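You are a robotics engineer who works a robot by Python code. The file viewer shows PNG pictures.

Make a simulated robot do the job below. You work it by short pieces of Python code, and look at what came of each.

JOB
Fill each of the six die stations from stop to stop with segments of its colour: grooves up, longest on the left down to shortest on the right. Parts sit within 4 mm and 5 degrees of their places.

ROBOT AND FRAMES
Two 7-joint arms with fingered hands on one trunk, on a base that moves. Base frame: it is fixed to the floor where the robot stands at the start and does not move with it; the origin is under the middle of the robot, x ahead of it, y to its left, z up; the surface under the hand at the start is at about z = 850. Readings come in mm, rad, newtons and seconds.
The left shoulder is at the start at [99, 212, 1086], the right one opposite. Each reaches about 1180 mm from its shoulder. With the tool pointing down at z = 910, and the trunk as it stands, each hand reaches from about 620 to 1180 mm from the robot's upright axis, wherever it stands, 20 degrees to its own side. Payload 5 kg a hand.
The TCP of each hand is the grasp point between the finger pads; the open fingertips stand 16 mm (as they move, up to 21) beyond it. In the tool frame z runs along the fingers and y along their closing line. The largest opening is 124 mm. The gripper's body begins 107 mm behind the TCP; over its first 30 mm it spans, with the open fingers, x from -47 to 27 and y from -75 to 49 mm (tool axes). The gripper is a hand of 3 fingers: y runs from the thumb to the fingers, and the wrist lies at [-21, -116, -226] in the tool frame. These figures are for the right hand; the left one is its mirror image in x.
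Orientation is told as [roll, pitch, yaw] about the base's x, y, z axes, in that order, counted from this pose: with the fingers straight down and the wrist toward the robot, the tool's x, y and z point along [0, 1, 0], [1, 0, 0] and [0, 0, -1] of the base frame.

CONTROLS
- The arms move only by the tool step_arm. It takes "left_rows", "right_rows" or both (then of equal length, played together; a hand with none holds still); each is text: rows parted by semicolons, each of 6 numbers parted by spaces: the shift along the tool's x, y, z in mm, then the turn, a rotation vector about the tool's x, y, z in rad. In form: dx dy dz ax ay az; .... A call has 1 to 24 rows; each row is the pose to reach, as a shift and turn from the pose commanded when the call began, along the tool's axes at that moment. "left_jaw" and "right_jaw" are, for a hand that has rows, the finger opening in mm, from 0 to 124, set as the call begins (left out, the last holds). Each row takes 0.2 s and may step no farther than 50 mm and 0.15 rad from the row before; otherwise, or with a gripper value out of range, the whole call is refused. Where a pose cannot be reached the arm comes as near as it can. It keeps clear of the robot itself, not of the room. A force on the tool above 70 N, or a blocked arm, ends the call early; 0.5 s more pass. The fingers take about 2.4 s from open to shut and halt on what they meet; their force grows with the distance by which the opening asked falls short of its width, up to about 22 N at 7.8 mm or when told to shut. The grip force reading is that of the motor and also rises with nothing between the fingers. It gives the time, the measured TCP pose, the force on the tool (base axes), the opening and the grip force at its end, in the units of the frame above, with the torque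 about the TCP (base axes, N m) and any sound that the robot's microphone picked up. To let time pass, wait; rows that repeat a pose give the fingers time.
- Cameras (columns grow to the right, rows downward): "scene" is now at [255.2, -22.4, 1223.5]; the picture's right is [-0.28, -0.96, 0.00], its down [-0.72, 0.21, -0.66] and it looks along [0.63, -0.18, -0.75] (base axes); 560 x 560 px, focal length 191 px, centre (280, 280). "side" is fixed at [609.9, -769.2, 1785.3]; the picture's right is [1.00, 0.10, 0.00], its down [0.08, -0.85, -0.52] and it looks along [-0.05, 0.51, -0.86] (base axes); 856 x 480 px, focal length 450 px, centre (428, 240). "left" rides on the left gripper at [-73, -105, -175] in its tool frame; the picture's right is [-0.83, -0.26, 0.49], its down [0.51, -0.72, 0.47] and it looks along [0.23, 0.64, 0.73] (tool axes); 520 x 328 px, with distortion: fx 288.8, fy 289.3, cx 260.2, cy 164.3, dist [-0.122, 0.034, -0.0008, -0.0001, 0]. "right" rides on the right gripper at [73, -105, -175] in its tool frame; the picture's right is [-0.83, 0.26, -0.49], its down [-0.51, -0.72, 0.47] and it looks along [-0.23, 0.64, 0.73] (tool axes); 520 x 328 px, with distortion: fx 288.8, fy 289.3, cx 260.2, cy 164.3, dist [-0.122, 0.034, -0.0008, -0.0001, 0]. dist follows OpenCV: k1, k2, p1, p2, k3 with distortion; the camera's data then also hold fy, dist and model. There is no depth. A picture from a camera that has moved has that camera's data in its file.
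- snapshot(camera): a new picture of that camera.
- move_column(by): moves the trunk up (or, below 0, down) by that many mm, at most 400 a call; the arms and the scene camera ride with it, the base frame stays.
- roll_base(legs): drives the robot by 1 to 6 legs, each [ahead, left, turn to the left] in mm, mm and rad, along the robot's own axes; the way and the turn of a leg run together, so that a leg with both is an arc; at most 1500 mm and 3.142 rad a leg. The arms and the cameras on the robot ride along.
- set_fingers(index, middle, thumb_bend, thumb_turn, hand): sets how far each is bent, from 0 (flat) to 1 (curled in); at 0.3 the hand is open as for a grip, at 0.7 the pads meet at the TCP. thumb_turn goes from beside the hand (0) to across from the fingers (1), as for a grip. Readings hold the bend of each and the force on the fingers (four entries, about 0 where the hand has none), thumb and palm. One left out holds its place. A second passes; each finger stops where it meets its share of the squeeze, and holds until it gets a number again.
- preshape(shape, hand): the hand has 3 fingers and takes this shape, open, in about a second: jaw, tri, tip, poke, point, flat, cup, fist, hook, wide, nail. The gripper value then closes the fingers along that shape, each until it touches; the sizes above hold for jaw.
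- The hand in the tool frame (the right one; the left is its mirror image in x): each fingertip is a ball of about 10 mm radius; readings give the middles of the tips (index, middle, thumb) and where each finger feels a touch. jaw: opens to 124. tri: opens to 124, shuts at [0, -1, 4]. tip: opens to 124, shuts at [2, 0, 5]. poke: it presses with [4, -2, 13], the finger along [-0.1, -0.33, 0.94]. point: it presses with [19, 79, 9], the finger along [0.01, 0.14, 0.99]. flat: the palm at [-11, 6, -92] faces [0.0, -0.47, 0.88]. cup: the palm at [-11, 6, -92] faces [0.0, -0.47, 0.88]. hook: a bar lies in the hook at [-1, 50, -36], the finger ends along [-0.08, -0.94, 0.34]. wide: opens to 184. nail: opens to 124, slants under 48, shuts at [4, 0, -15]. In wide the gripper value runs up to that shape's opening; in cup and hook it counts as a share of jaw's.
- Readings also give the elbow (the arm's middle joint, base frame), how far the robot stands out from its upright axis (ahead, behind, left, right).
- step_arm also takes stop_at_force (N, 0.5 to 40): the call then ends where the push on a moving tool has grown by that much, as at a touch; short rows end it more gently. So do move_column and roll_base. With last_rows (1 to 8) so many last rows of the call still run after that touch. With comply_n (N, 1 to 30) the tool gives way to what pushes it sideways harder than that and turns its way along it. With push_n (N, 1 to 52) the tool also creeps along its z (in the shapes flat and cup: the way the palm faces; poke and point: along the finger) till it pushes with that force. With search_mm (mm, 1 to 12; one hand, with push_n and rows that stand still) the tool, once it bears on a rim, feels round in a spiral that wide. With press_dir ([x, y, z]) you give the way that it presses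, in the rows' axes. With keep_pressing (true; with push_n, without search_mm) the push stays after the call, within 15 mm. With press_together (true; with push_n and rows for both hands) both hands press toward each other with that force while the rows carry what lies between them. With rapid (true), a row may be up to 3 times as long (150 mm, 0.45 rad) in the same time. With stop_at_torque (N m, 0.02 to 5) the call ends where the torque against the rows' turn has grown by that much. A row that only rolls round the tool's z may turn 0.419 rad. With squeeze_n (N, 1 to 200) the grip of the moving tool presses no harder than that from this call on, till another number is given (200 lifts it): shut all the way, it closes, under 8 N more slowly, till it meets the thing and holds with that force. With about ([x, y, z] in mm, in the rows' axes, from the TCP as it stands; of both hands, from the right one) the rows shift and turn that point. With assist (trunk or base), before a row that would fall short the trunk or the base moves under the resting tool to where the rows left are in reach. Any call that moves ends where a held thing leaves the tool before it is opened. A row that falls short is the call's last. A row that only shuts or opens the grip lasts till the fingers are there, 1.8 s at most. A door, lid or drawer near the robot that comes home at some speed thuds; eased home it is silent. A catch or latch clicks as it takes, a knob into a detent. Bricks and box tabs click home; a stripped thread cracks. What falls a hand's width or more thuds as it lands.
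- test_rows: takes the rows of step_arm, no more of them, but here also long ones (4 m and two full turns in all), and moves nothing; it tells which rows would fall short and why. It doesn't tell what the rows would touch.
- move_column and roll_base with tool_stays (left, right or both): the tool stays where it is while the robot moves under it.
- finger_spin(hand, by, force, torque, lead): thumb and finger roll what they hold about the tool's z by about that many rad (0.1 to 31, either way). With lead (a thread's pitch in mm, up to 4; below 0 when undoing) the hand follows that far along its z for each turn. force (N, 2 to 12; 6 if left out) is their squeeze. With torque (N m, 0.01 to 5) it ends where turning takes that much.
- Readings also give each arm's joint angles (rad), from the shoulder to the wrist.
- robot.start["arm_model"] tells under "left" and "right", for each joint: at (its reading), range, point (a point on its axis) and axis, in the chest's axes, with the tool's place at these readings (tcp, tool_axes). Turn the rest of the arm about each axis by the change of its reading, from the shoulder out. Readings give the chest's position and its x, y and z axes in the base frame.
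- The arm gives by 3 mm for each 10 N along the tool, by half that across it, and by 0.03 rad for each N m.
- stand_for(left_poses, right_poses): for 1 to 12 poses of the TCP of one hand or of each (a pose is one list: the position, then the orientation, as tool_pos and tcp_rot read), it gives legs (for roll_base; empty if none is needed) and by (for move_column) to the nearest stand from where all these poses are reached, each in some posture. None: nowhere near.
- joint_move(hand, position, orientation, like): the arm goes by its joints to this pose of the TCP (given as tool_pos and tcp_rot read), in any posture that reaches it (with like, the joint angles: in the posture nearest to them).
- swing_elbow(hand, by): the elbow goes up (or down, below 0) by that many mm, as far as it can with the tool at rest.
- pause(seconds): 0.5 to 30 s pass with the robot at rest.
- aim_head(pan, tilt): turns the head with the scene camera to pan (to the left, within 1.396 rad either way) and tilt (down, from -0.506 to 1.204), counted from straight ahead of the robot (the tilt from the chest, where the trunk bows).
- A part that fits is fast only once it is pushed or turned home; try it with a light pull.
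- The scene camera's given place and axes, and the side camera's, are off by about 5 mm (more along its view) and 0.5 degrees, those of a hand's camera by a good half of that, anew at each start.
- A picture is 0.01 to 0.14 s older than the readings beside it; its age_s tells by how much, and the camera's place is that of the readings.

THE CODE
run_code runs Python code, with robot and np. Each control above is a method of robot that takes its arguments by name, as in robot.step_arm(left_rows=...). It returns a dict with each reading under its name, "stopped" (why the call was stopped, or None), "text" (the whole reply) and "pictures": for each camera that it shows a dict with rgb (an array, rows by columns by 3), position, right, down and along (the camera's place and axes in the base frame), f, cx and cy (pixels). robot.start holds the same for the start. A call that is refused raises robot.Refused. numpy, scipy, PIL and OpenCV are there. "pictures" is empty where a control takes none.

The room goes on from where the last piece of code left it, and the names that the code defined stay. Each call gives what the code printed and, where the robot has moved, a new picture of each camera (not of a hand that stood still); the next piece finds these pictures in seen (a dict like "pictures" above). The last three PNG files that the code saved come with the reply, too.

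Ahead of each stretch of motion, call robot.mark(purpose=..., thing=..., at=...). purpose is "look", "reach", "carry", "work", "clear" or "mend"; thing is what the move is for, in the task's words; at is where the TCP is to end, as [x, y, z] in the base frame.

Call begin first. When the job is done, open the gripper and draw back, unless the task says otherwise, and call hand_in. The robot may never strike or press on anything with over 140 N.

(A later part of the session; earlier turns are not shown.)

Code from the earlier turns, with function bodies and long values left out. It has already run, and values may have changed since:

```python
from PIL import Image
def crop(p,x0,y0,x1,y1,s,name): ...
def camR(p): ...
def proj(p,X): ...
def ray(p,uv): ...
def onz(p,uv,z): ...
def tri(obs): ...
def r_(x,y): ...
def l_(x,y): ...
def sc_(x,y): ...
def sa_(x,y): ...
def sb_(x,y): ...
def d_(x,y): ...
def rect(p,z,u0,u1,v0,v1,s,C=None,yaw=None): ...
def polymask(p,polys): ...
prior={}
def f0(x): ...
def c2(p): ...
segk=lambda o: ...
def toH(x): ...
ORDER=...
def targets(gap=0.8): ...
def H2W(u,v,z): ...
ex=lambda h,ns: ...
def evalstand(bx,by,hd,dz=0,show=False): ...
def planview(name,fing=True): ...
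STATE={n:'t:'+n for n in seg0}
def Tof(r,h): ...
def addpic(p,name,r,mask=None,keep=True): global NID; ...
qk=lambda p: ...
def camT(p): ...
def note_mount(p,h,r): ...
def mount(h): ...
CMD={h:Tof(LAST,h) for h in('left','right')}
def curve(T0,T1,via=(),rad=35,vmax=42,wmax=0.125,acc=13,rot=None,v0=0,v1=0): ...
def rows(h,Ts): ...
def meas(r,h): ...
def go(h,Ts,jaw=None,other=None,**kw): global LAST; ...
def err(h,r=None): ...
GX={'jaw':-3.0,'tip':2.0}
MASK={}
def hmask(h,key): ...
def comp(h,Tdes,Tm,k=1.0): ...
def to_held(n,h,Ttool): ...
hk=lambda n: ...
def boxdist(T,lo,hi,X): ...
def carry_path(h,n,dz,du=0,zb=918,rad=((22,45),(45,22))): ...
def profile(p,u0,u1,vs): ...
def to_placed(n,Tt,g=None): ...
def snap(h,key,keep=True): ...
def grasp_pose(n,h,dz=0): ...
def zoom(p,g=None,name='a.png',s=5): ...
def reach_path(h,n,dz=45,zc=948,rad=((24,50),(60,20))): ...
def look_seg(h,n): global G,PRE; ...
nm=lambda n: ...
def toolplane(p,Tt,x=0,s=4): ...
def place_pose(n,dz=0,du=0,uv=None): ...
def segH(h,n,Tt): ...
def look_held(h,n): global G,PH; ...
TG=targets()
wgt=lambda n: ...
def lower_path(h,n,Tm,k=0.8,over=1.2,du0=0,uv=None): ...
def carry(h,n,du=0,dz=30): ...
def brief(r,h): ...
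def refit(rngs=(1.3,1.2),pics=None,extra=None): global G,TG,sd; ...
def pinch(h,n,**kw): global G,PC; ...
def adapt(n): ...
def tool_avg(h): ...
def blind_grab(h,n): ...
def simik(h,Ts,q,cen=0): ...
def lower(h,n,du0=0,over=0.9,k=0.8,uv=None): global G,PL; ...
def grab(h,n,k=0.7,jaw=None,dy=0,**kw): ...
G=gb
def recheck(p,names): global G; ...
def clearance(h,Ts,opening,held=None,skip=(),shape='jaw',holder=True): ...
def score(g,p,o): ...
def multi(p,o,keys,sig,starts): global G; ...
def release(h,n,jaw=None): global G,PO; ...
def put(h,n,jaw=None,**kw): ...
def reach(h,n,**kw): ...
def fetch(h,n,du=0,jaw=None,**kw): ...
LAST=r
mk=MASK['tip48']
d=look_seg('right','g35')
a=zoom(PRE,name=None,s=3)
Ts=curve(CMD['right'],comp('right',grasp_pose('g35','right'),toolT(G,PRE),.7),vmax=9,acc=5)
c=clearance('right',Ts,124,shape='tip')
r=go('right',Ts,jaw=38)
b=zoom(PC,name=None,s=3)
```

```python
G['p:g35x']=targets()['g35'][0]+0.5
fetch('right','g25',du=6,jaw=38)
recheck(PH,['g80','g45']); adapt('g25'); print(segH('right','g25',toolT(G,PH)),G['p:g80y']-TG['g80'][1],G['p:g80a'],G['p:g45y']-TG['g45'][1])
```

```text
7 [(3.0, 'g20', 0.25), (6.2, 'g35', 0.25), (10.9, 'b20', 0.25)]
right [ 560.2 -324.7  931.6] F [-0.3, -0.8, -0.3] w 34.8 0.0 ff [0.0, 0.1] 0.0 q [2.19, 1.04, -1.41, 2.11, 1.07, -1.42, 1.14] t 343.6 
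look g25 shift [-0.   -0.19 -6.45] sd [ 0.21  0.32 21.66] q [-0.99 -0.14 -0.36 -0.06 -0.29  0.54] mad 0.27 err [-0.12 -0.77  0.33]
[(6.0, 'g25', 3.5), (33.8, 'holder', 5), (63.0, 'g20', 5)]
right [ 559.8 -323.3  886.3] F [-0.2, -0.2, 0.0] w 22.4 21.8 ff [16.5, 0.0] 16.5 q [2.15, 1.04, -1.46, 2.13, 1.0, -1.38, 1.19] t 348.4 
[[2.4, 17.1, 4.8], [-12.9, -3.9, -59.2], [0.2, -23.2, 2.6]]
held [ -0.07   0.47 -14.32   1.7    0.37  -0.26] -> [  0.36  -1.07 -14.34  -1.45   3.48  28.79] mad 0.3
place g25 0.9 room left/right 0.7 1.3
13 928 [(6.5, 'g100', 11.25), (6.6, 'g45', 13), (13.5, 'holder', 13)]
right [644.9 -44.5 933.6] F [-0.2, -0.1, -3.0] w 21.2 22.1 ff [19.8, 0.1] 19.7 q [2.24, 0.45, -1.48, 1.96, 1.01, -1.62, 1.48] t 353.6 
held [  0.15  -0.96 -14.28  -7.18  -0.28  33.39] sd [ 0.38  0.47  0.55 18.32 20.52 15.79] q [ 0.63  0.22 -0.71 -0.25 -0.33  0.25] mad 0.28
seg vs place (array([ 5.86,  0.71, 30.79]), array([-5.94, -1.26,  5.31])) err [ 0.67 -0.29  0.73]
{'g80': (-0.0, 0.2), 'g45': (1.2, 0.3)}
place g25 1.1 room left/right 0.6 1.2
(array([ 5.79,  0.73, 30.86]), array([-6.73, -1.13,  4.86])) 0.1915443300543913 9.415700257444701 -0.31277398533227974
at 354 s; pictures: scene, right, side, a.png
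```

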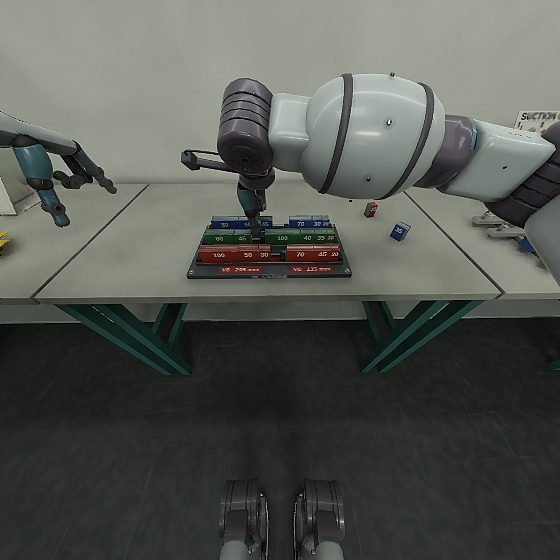

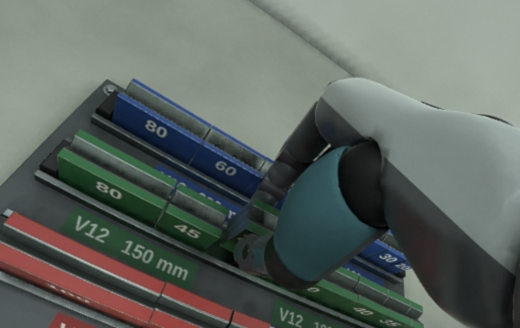

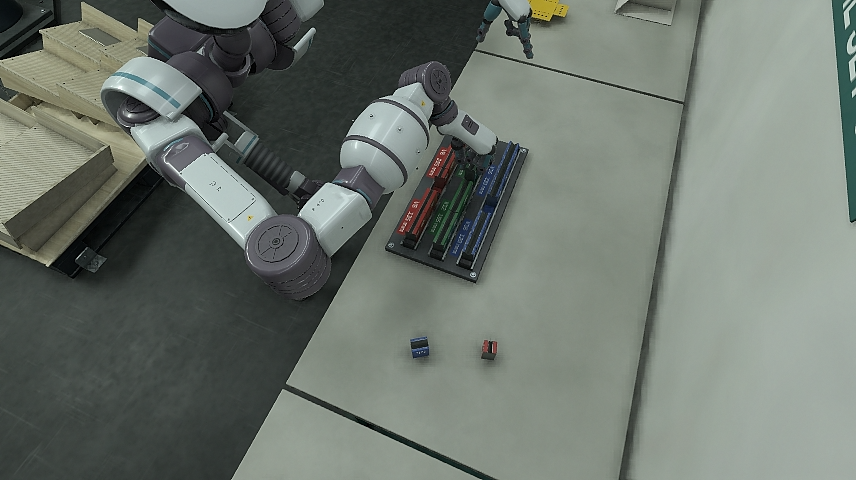

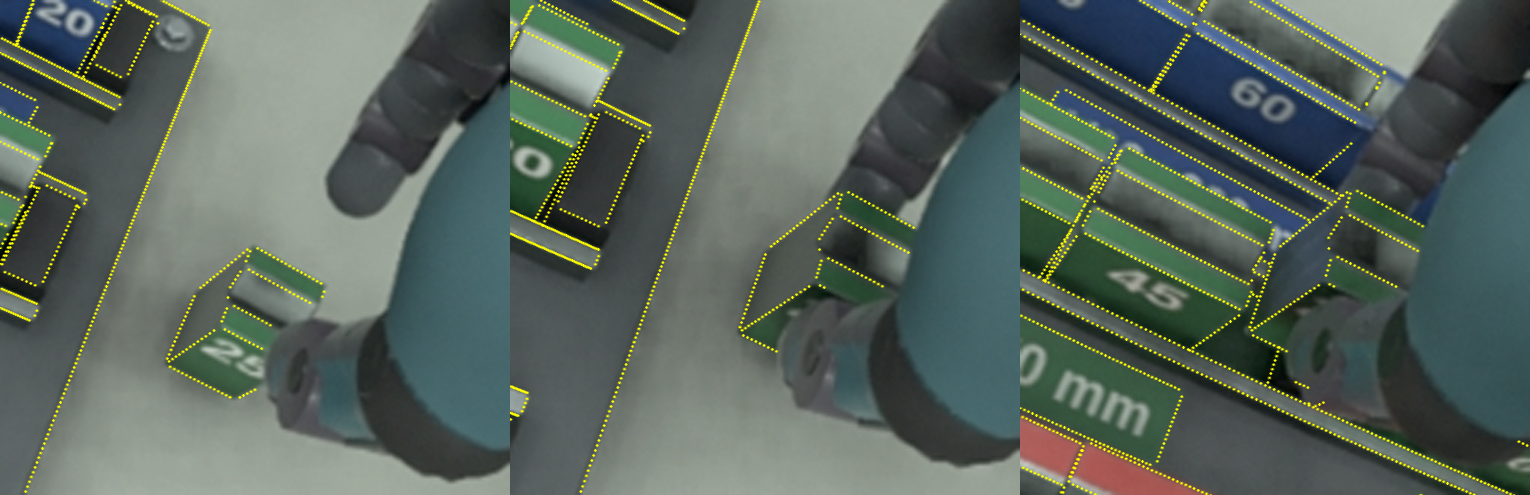

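```python
TG['g25'][0]-=1.2
put('right','g25',jaw=33,over=1.2,k=0.9)
fetch('right','b35',du=6,jaw=38)
recheck(PH,['b80','b60','b45']); adapt('b35'); print(segH('right','b35',toolT(G,PH)))
```

```text
11 [(-0.7, 'g45', 4), (1.6, 'holder', 5), (10.6, 'g100', 0.25)]
right [644.5 -38.6 903.1] F [2.5, -0.5, 0.2] w 21.0 22.3 ff [22.5, 0.0] 19.8 q [2.2, 0.44, -1.5, 1.97, 0.94, -1.61, 1.52] t 358.1 
down: seg vs place [ 0.35  0.22 -0.64] [ 3.95 -1.06 -2.95] cmd z 902.2
open 33.8 [0.1, -1.1, -1.1] [0.0, 0.1, 0.0, 0.0, 0.0, 0.1] None
placed g25 [ 0.21 -0.12 -0.77] sd [ 1.48  0.34 27.52] mad 0.28
15 [(3.7, 'g25', 1.25), (7.4, 'g45', 0.25), (9.7, 'b60', 0.25)]
right [ 558.  -483.5  931.7] F [0.2, -0.3, -0.8] w 33.9 0.1 ff [0.1, 0.0] 0.0 q [2.23, 1.02, -1.48, 1.88, 0.99, -1.82, 1.72] t 365.2 
look b35 shift [-0.56 -0.2   6.91] sd [ 0.37  0.32 16.41] q [ 0.82  0.52  0.09  0.09 -0.24  0.3 ] mad 0.18 err [0.06 0.84 0.44]
[(5.3, 'b35', 5), (113.0, 'r25', 5), (156.9, 'holder', 5)]
right [ 557.4 -483.7  885.4] F [0.1, 0.4, -0.6] w 20.3 22.2 ff [20.2, 0.1] 19.9 q [2.18, 1.03, -1.51, 1.89, 0.95, -1.76, 1.75] t 369.1 
[[1.7, 17.4, 4.6], [-12.4, -5.9, -64.8], [-0.7, -21.8, 2.8]]
held [ -1.36   0.21 -14.23   2.66   0.2   -0.31] -> [ -0.93  -0.74 -14.23  -2.63   3.7   25.27] mad 0.2
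place b35 0.0 room left/right 0.9 1.9
15 928 [(6.8, 'b45', 15), (7.1, 'b70', 13.25), (13.5, 'holder', 15)]
right [ 689.3 -129.4  933.7] F [0.7, 0.3, -3.0] w 19.8 21.8 ff [19.4, 0.1] 19.4 q [2.23, 0.55, -1.47, 1.85, 1.01, -1.5, 1.3] t 373.5 
held [ -1.02  -0.79 -14.18  -6.07  -8.43  28.73] sd [ 0.28  0.45  0.53 15.38 15.05 13.12] q [ 0.72 -0.32 -0.72 -1.    0.35  1.55] mad 0.25
seg vs place (array([ 6.22,  0.38, 29.95]), array([-5.17, -8.7 ,  5.26])) err [ 0.48 -0.32 -0.1 ]
{'b80': (0.8, 0.6), 'b60': (1.2, 0.5), 'b45': (0.1, 0.3)}
place b35 0.0 room left/right 0.7 1.8
(array([ 6.29,  0.31, 30.28]), array([-5.52, -8.04,  4.58]))
at 374 s; pictures: scene, right, side, b.png, a.png
```

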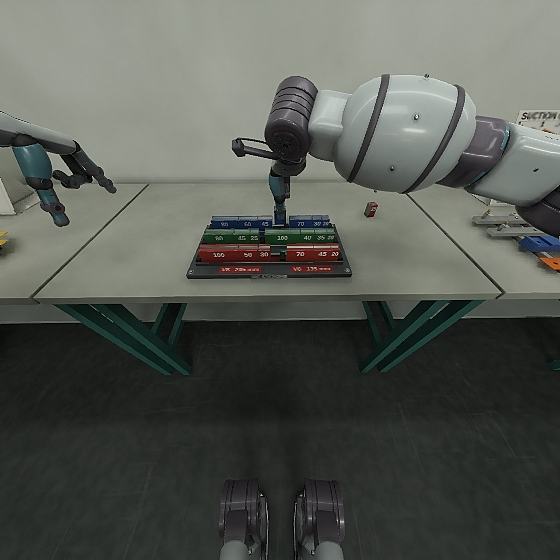

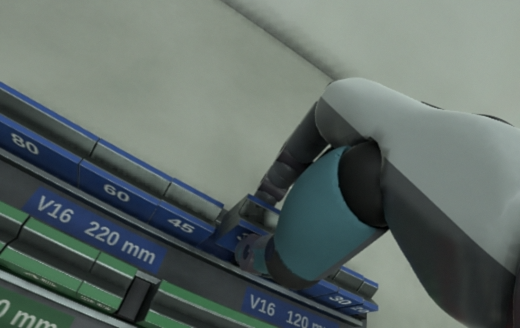

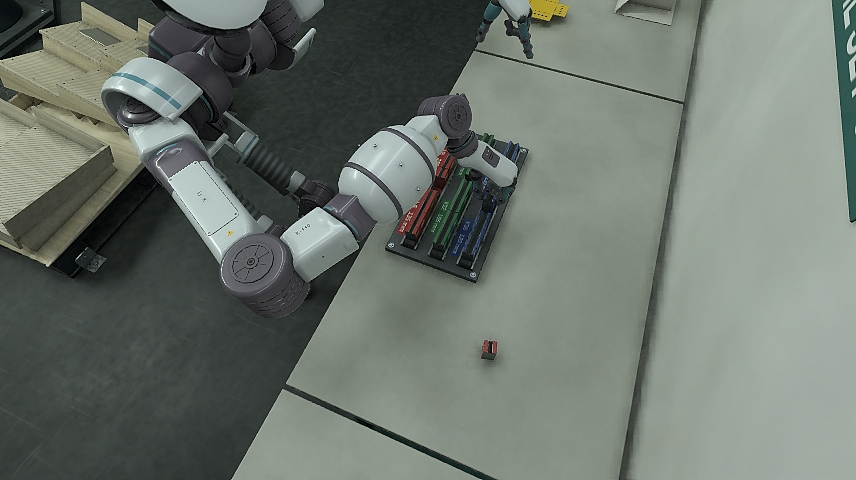

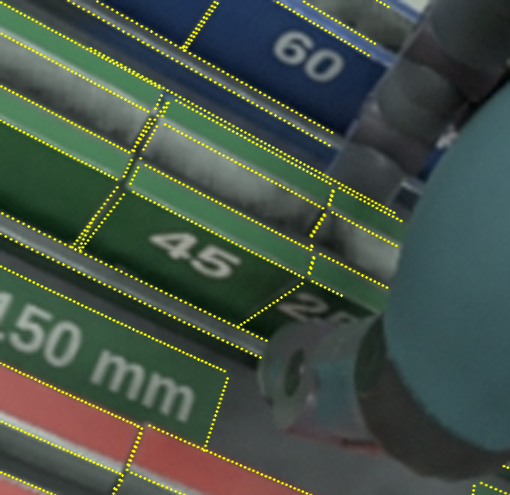

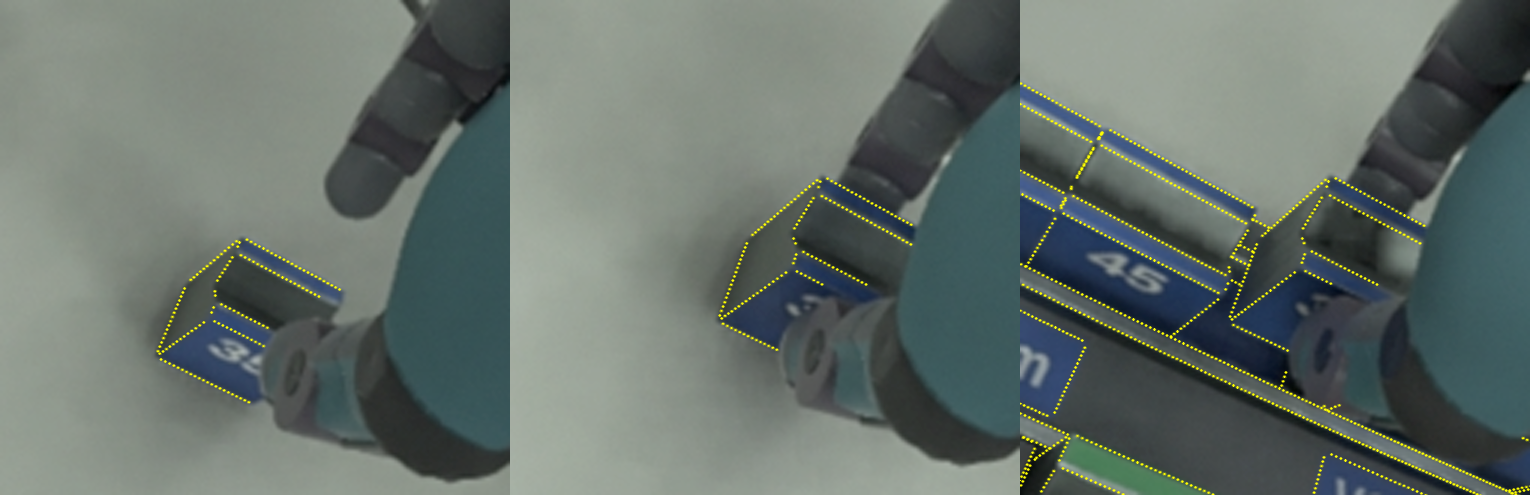

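```python
TG['b35'][0]-=0.7
put('right','b35',jaw=35,over=1.1,k=0.9)
fetch('right','r25',du=6,jaw=38)
recheck(PH,['r100','r50','r30']); adapt('r25'); print(segH('right','r25',toolT(G,PH)))
```

```text
10 [(-0.3, 'b45', 4), (1.9, 'holder', 5), (11.3, 'b70', 0.25)]
right [ 691.6 -123.   903.4] F [1.1, -1.3, -2.2] w 19.8 22.3 ff [20.9, 0.0] 18.6 q [2.19, 0.55, -1.49, 1.87, 0.95, -1.48, 1.34] t 378.0 
down: seg vs place [ 0.78  0.26 -0.54] [ 6.29  2.87 -4.95] cmd z 902.2
open 35.6 [2.1, 0.6, 0.8] [0.0, 0.0, 0.0, 0.0, 0.1, 0.1] None
placed b35 [ 0.07 -0.12 -7.51] sd [ 1.48  0.22 18.99] mad 0.23
13 [(4.6, 'b35', 1.25), (12.5, 'b45', 0.25), (12.8, 'g100', 0.25)]
right [ 702.4 -477.1  932.7] F [0.0, 0.2, 0.7] w 35.3 0.0 ff [0.0, 0.0] 0.0 q [2.17, 0.93, -1.39, 1.49, 1.36, -1.11, 0.31] t 384.6 
look r25 shift [-0.5   0.52  2.61] sd [ 0.38  0.41 16.14] q [-0.13 -0.63 -0.16 -0.41  0.05  0.28] mad 0.21 err [-0.91 -0.32 -0.45]
[(5.3, 'r25', 5), (151.2, 'holder', 5), (187.4, 'b20', 5)]
right [ 701.8 -474.9  887.4] F [0.4, -0.1, 0.4] w 20.9 21.9 ff [19.1, 0.0] 19.2 q [2.12, 0.94, -1.41, 1.5, 1.32, -1.04, 0.33] t 388.9 
[[2.5, 18.4, 5.4], [-12.0, -4.1, -65.0], [-0.3, -21.1, 2.6]]
held [ -1.83  -1.06 -15.15  -4.51  -2.98   1.11] -> [ -1.03  -0.35 -15.04 -18.85   7.16  57.53] mad 0.25
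place r25 0.8 room left/right 0.6 1.1
16 928 [(6.4, 'r30', 16), (8.4, 'r70', 14.25), (13.5, 'holder', 16)]
right [557.1 -76.9 934.5] F [-0.5, 0.4, -2.2] w 20.7 22.6 ff [19.6, 0.0] 19.4 q [2.25, 0.58, -1.48, 2.2, 1.02, -1.69, 1.6] t 394.1 
held [ -2.27  -0.06 -15.07 -19.76   1.08  41.6 ] sd [ 0.31  0.44  0.54 15.68 13.14 15.45] q [ 1.    0.31 -0.66  0.39 -0.1  -1.27] mad 0.28
seg vs place (array([ 3.77, -0.67, 30.95]), array([ -3.46,  -2.94, -15.7 ])) err [-0.58  1.25  0.97]
{'r100': (0.9, 0.7), 'r50': (0.5, 0.4), 'r30': (1.4, 0.3)}
place r25 1.1 room left/right 0.4 0.8
(array([ 3.62, -0.69, 30.96]), array([ -3.11,  -2.9 , -15.28]))
at 394 s; pictures: scene, right, side, b.png, a.png
```

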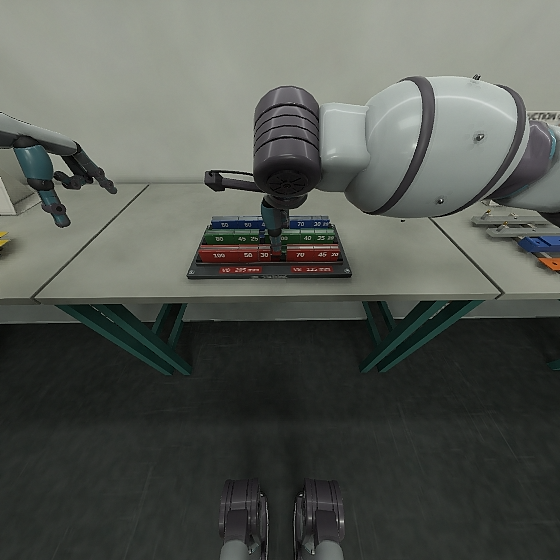

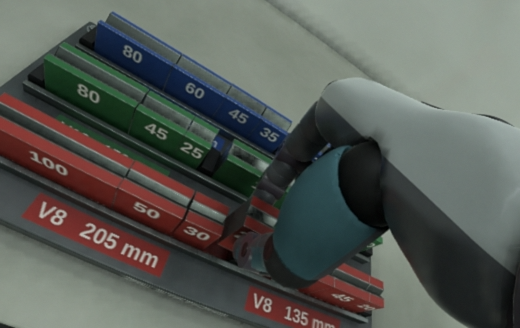

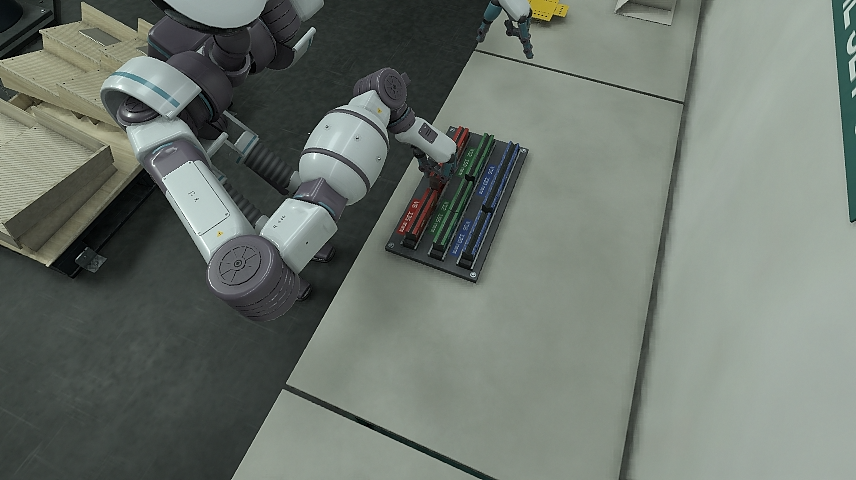

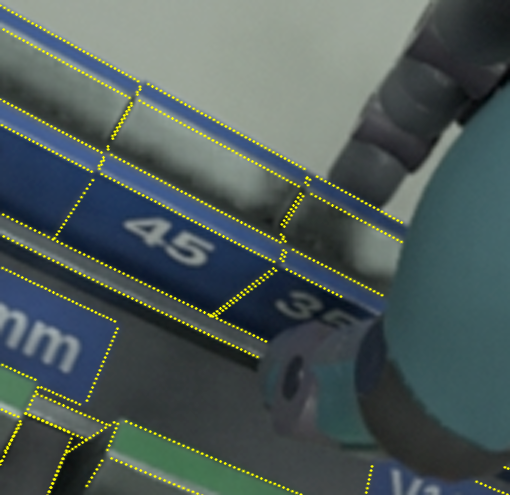

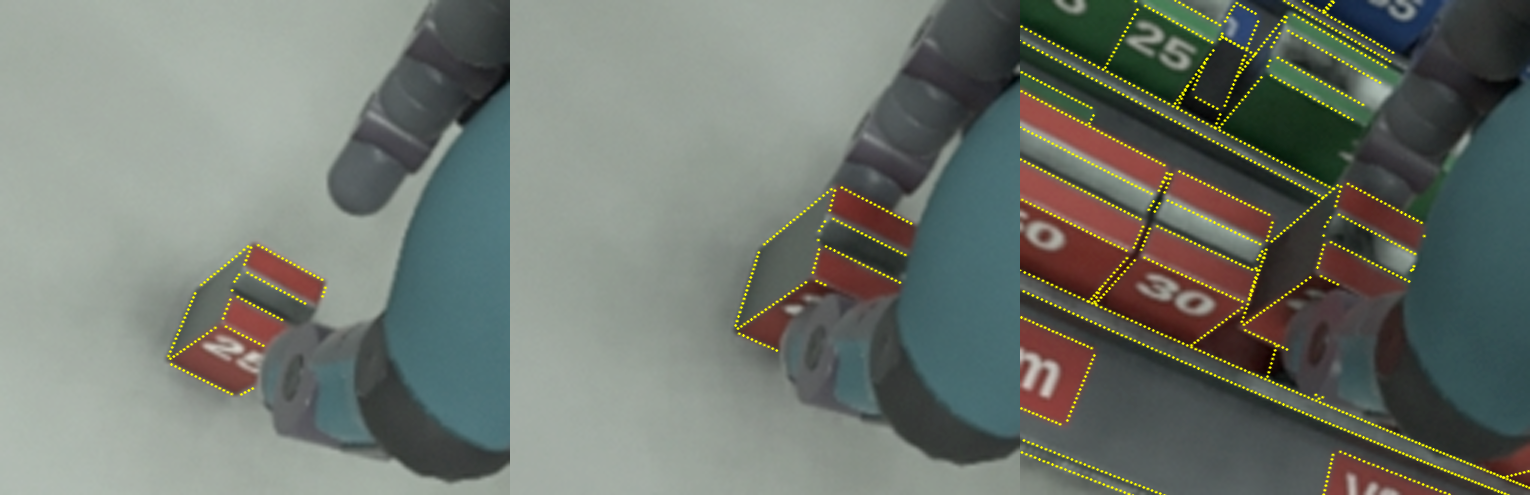

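```python
TG['r25'][0]-=1.7
put('right','r25',jaw=33,over=1.1,k=0.9)
```

```text
10 [(-0.5, 'r30', 3), (1.3, 'holder', 5), (13.2, 'r70', 0.25)]
right [560.4 -73.7 904.2] F [0.3, 0.9, -1.6] w 20.7 22.1 ff [19.5, 0.0] 19.6 q [2.21, 0.58, -1.5, 2.21, 0.96, -1.67, 1.61] t 398.5 
down: seg vs place [ 1.1   0.89 -0.28] [-1.2  -9.17 -4.79] cmd z 903.1
open 32.8 [0.2, -0.2, 0.1] [0.0, 0.0, 0.0, 0.0, 0.1, 0.1] None
placed r25 [ 0.57  0.62 -2.  ] sd [ 1.15  0.27 23.9 ] mad 0.24
at 400 s; pictures: scene, right, side, b.png
```

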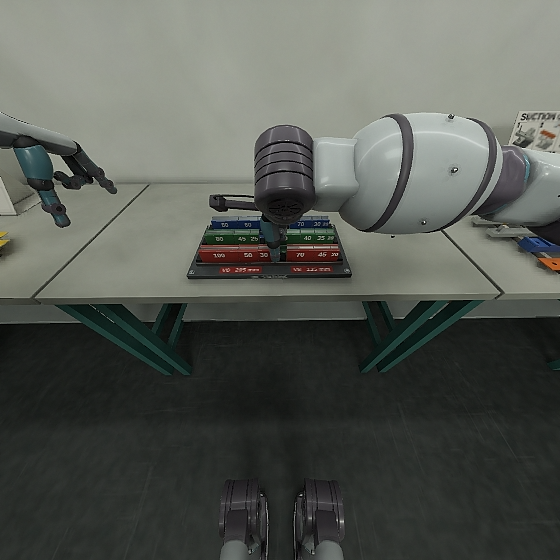

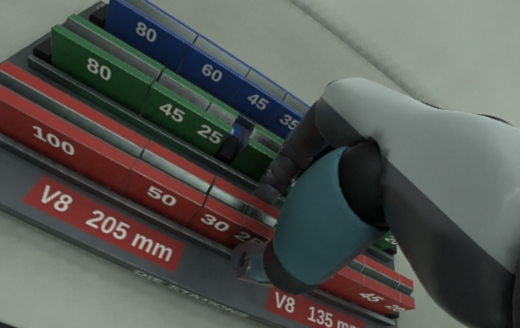

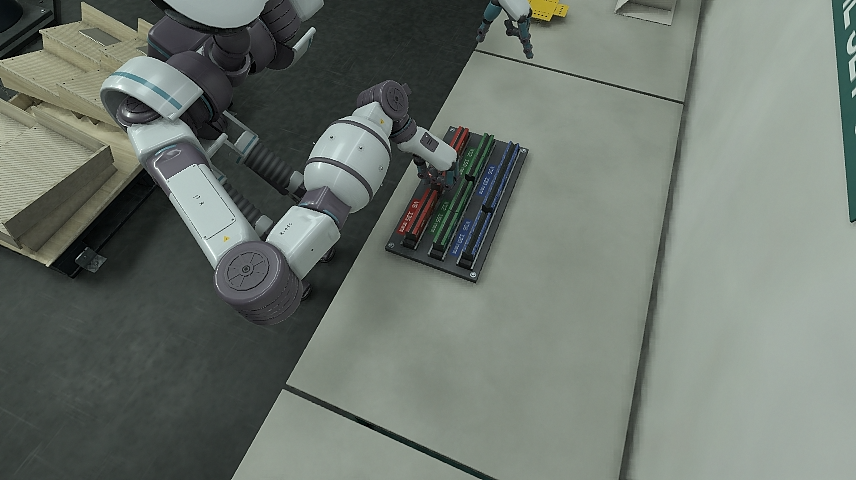

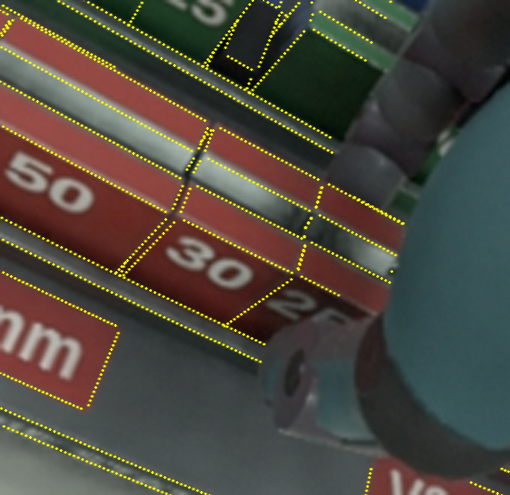

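```python
h='right'; T0=CMD[h]; Tm=pose(H2W(75,-80,985),[0,0,-0.3]); T1=pose(H2W(270,-130,1060),[0,0,-0.22])
Ts=curve(T0,Tm,via=[np.r_[T0[:2,3],960]],rad=((22,40),),vmax=36,acc=11); c=clearance(h,Ts,33,shape='tip'); print(len(Ts),c); assert c[0][0]>2
assert robot.test_rows(right_rows=rows(h,Ts+[T1]))['text'].startswith('every row')
robot.mark(purpose='clear',thing='right hand, off the die holder',at=T1[:3,3].round(1).tolist())
r=go(h,Ts); F1=snap(h,'tip48',keep=False)
r=go(h,curve(Tm,T1,vmax=32,acc=10),jaw=124); brief(r,h); brief(r,'left')
```

```text
7 [(3.6, 'r25', 0.25), (9.1, 'r30', 0.25), (9.5, 'g100', 0.25)]
right [ 418.  -295.8 1061.6] F [0.2, 0.8, 0.1] w 116.1 0.1 ff [0.0, 0.0] 0.0 q [2.36, 1.22, -1.22, 2.35, 1.42, -1.56, 1.02] t 406.7 
left [ 708.7  315.2 1020. ] F [0.1, 0.2, 0.3] w 116.6 0.1 ff [0.0, 0.1] 0.0 q [2.57, 1.44, -1.62, 2.04, 1.44, -1.26, 0.52] t 406.7
at 407 s; pictures: scene, right, side
```

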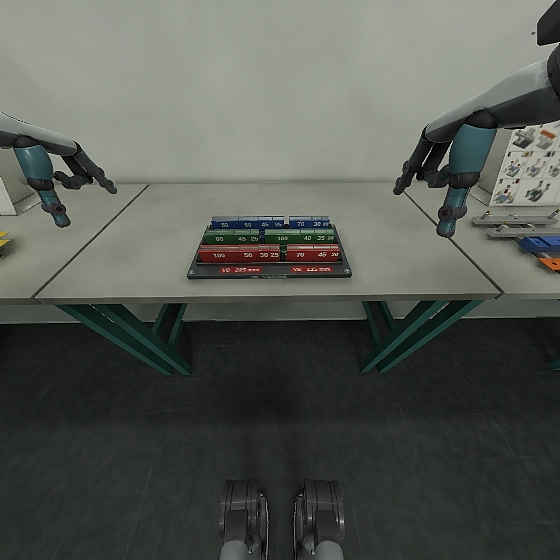

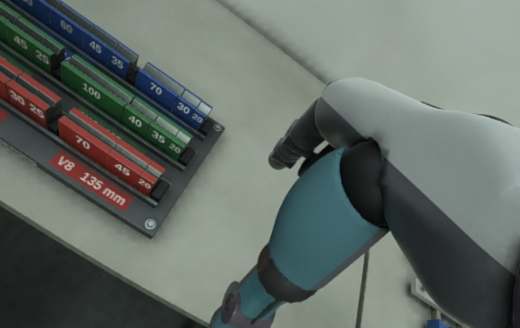

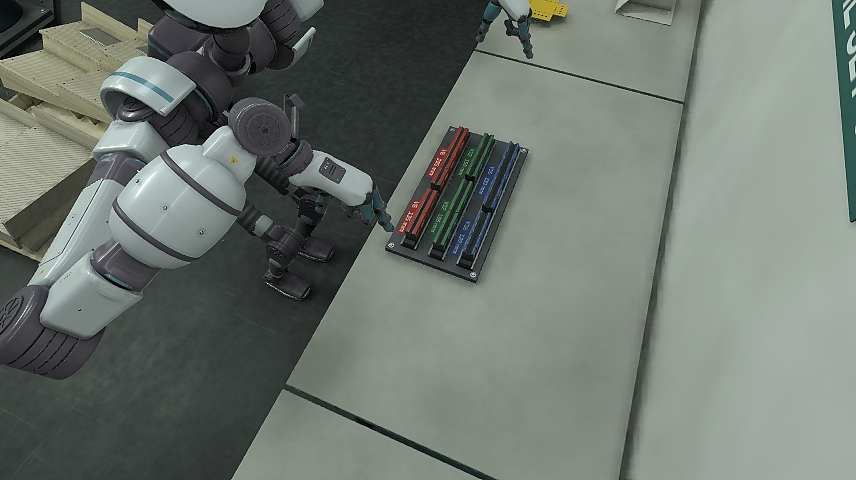

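```python
mk=MASK['tip48']; MASK['open']=[[(0,100),(180,70),(235,115),(252,150),(250,172),(228,178),(250,235),(263,262),(292,275),(312,328),(0,328)]]
F2=snap('right','open',keep=False); F3=snap('left','open',keep=False)
F4=addpic(seen['scene'],'scene',LAST,None,keep=False); F5=addpic(seen['side'],'side',LAST,None,keep=False)
FP=[F1,F2,F3,F4,F5,PO]
for q in FP: q['objs']=['holder']+list(STATE.values())
pr=dict(prior); ks=[k for n in STATE for k in segk('p:'+n)]
for n in STATE:
    for k,s in zip(segk('p:'+n),(1.5,1.5,40)): pr[k]=(G[k],s)
GF,sF=fit(G,FP,ks+['zs']+[k for q in FP for k in qk(q)],pr,rngs=(2,1.5,1.2))
TC=targets(0.0); print('zs',round(GF['zs'],2))
for c in 'rgb':
    for names in ORDER[c]:
        print([(n,round(float(GF['p:'+n+'x']-TC[n][0]),1),round(float(GF['p:'+n+'y']-TC[n][1]),1),round(GF['p:'+n+'a']*.0573,1)) for n in names])
crop(F1,0,0,420,328,3,'a.png'); overlay(GF,F2,(0,0,240,240),5,'b.png'); crop(F4,180,205,360,285,8,'c.png')
```

```text
rng 2 n 13742 wmad 0.351
rng 1.5 n 13638 wmad 0.27
rng 1.2 n 13388 wmad 0.243
zs 2.09
[('r100', -0.4, -0.6, -0.2), ('r50', -0.2, -0.2, -0.4), ('r30', 1.3, -0.0, -0.8), ('r25', 0.9, 0.1, -1.1)]
[('r70', 1.0, -0.7, -0.2), ('r45', 0.5, -0.6, -0.1), ('r20', 0.7, -0.6, 0.4)]
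[('g80', -0.9, -0.2, 0.6), ('g45', 0.7, -0.7, -0.2), ('g25', 0.6, -0.8, -0.2)]
[('g100', -1.1, -0.8, 0.2), ('g40', -0.8, -0.5, -1.7), ('g35', 0.9, -0.1, 0.4), ('g20', 0.7, -0.6, 0.9)]
[('b80', -0.2, -0.8, -0.3), ('b60', 1.2, -0.9, -0.1), ('b45', 1.2, -0.4, -0.4), ('b35', 0.5, -0.9, -0.2)]
[('b70', -0.8, -0.3, 0.3), ('b30', 0.5, -0.0, 0.6), ('b20', 1.1, -0.4, 1.4)]
at 409 s; pictures: a.png, b.png, c.png
```

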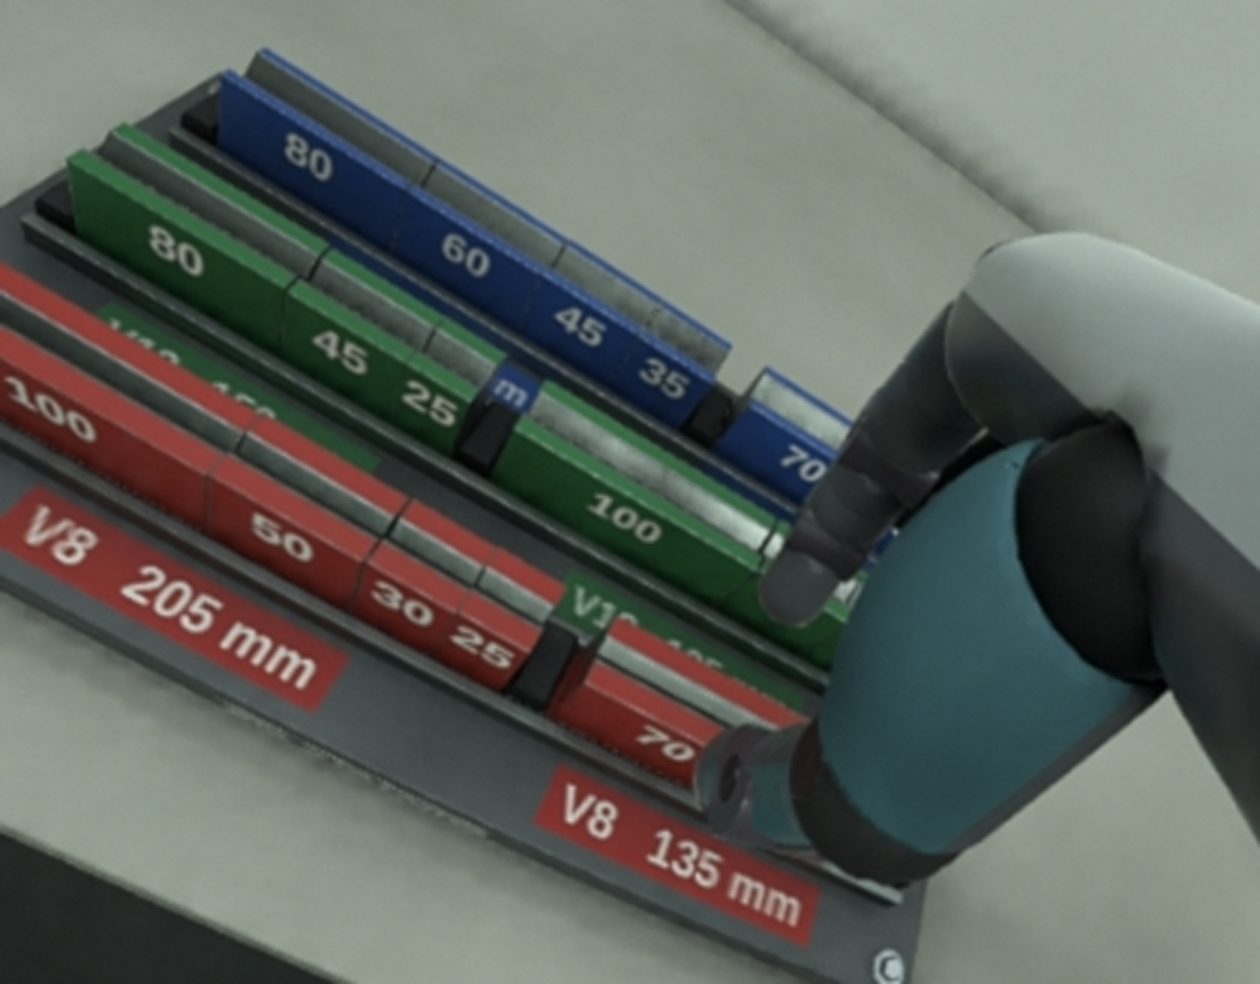

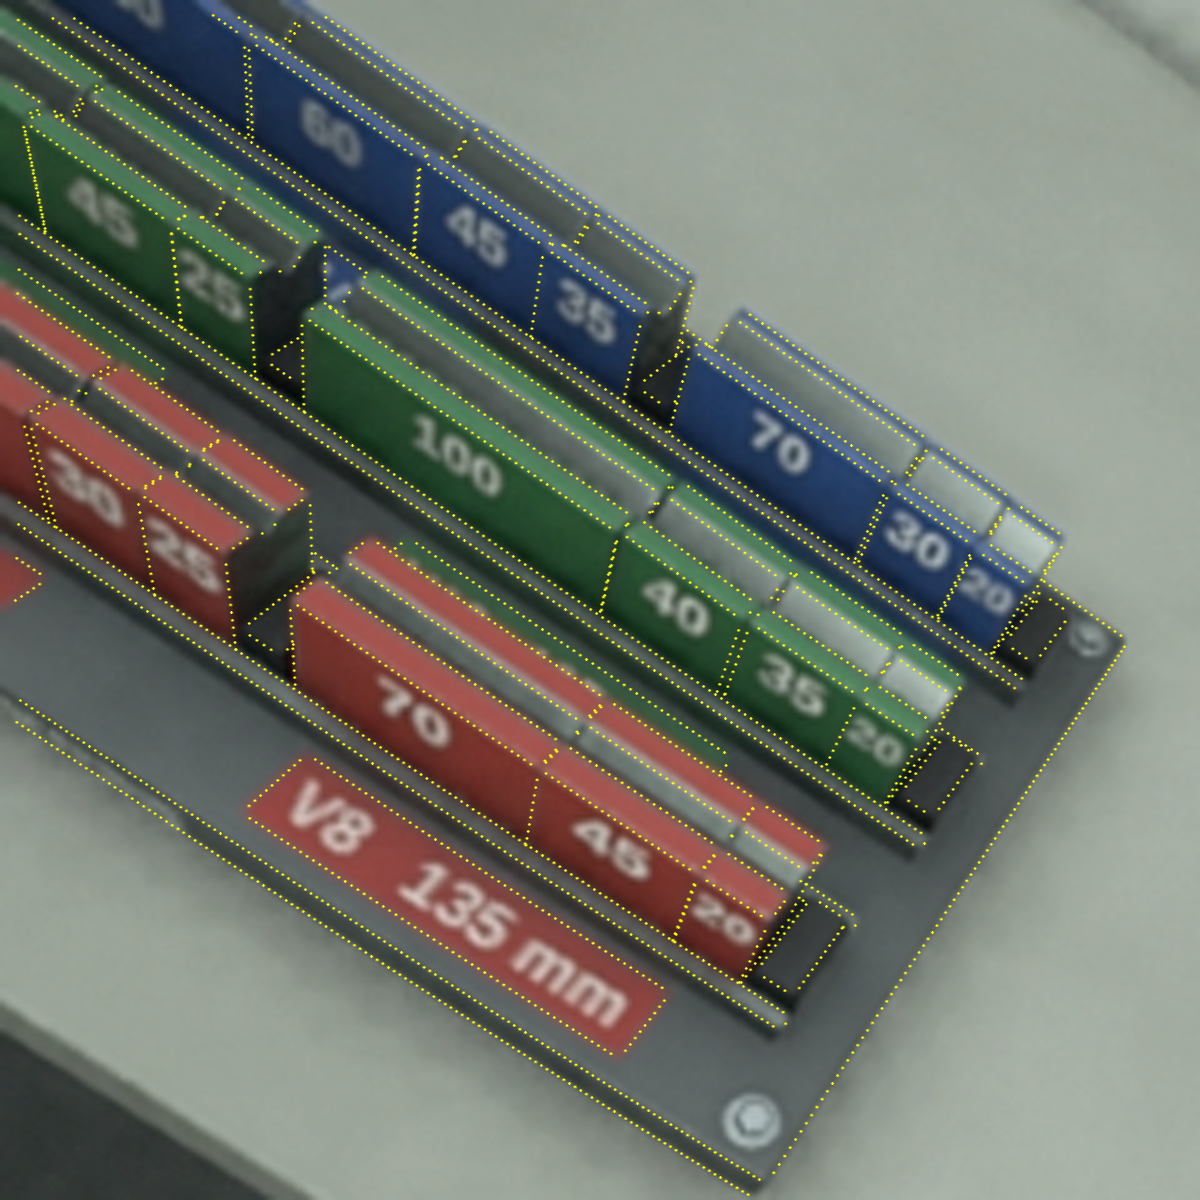

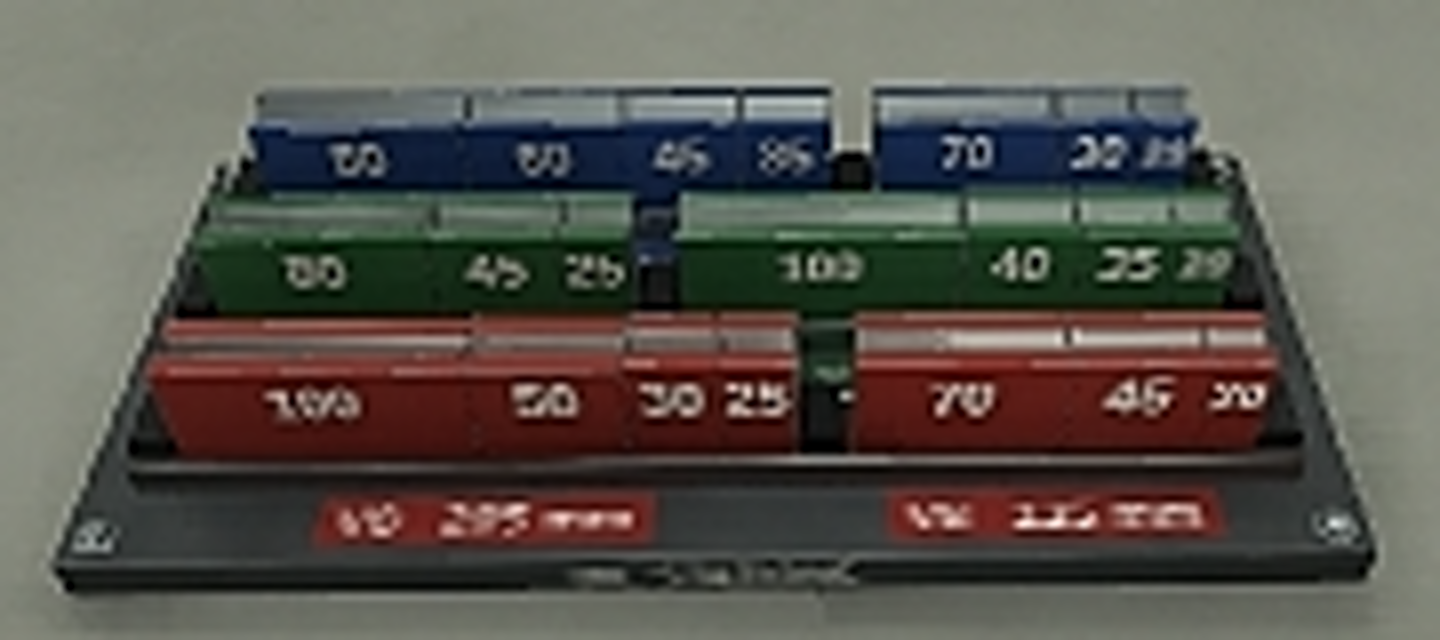

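Request:
hand_in()

```text
Handed in.
```

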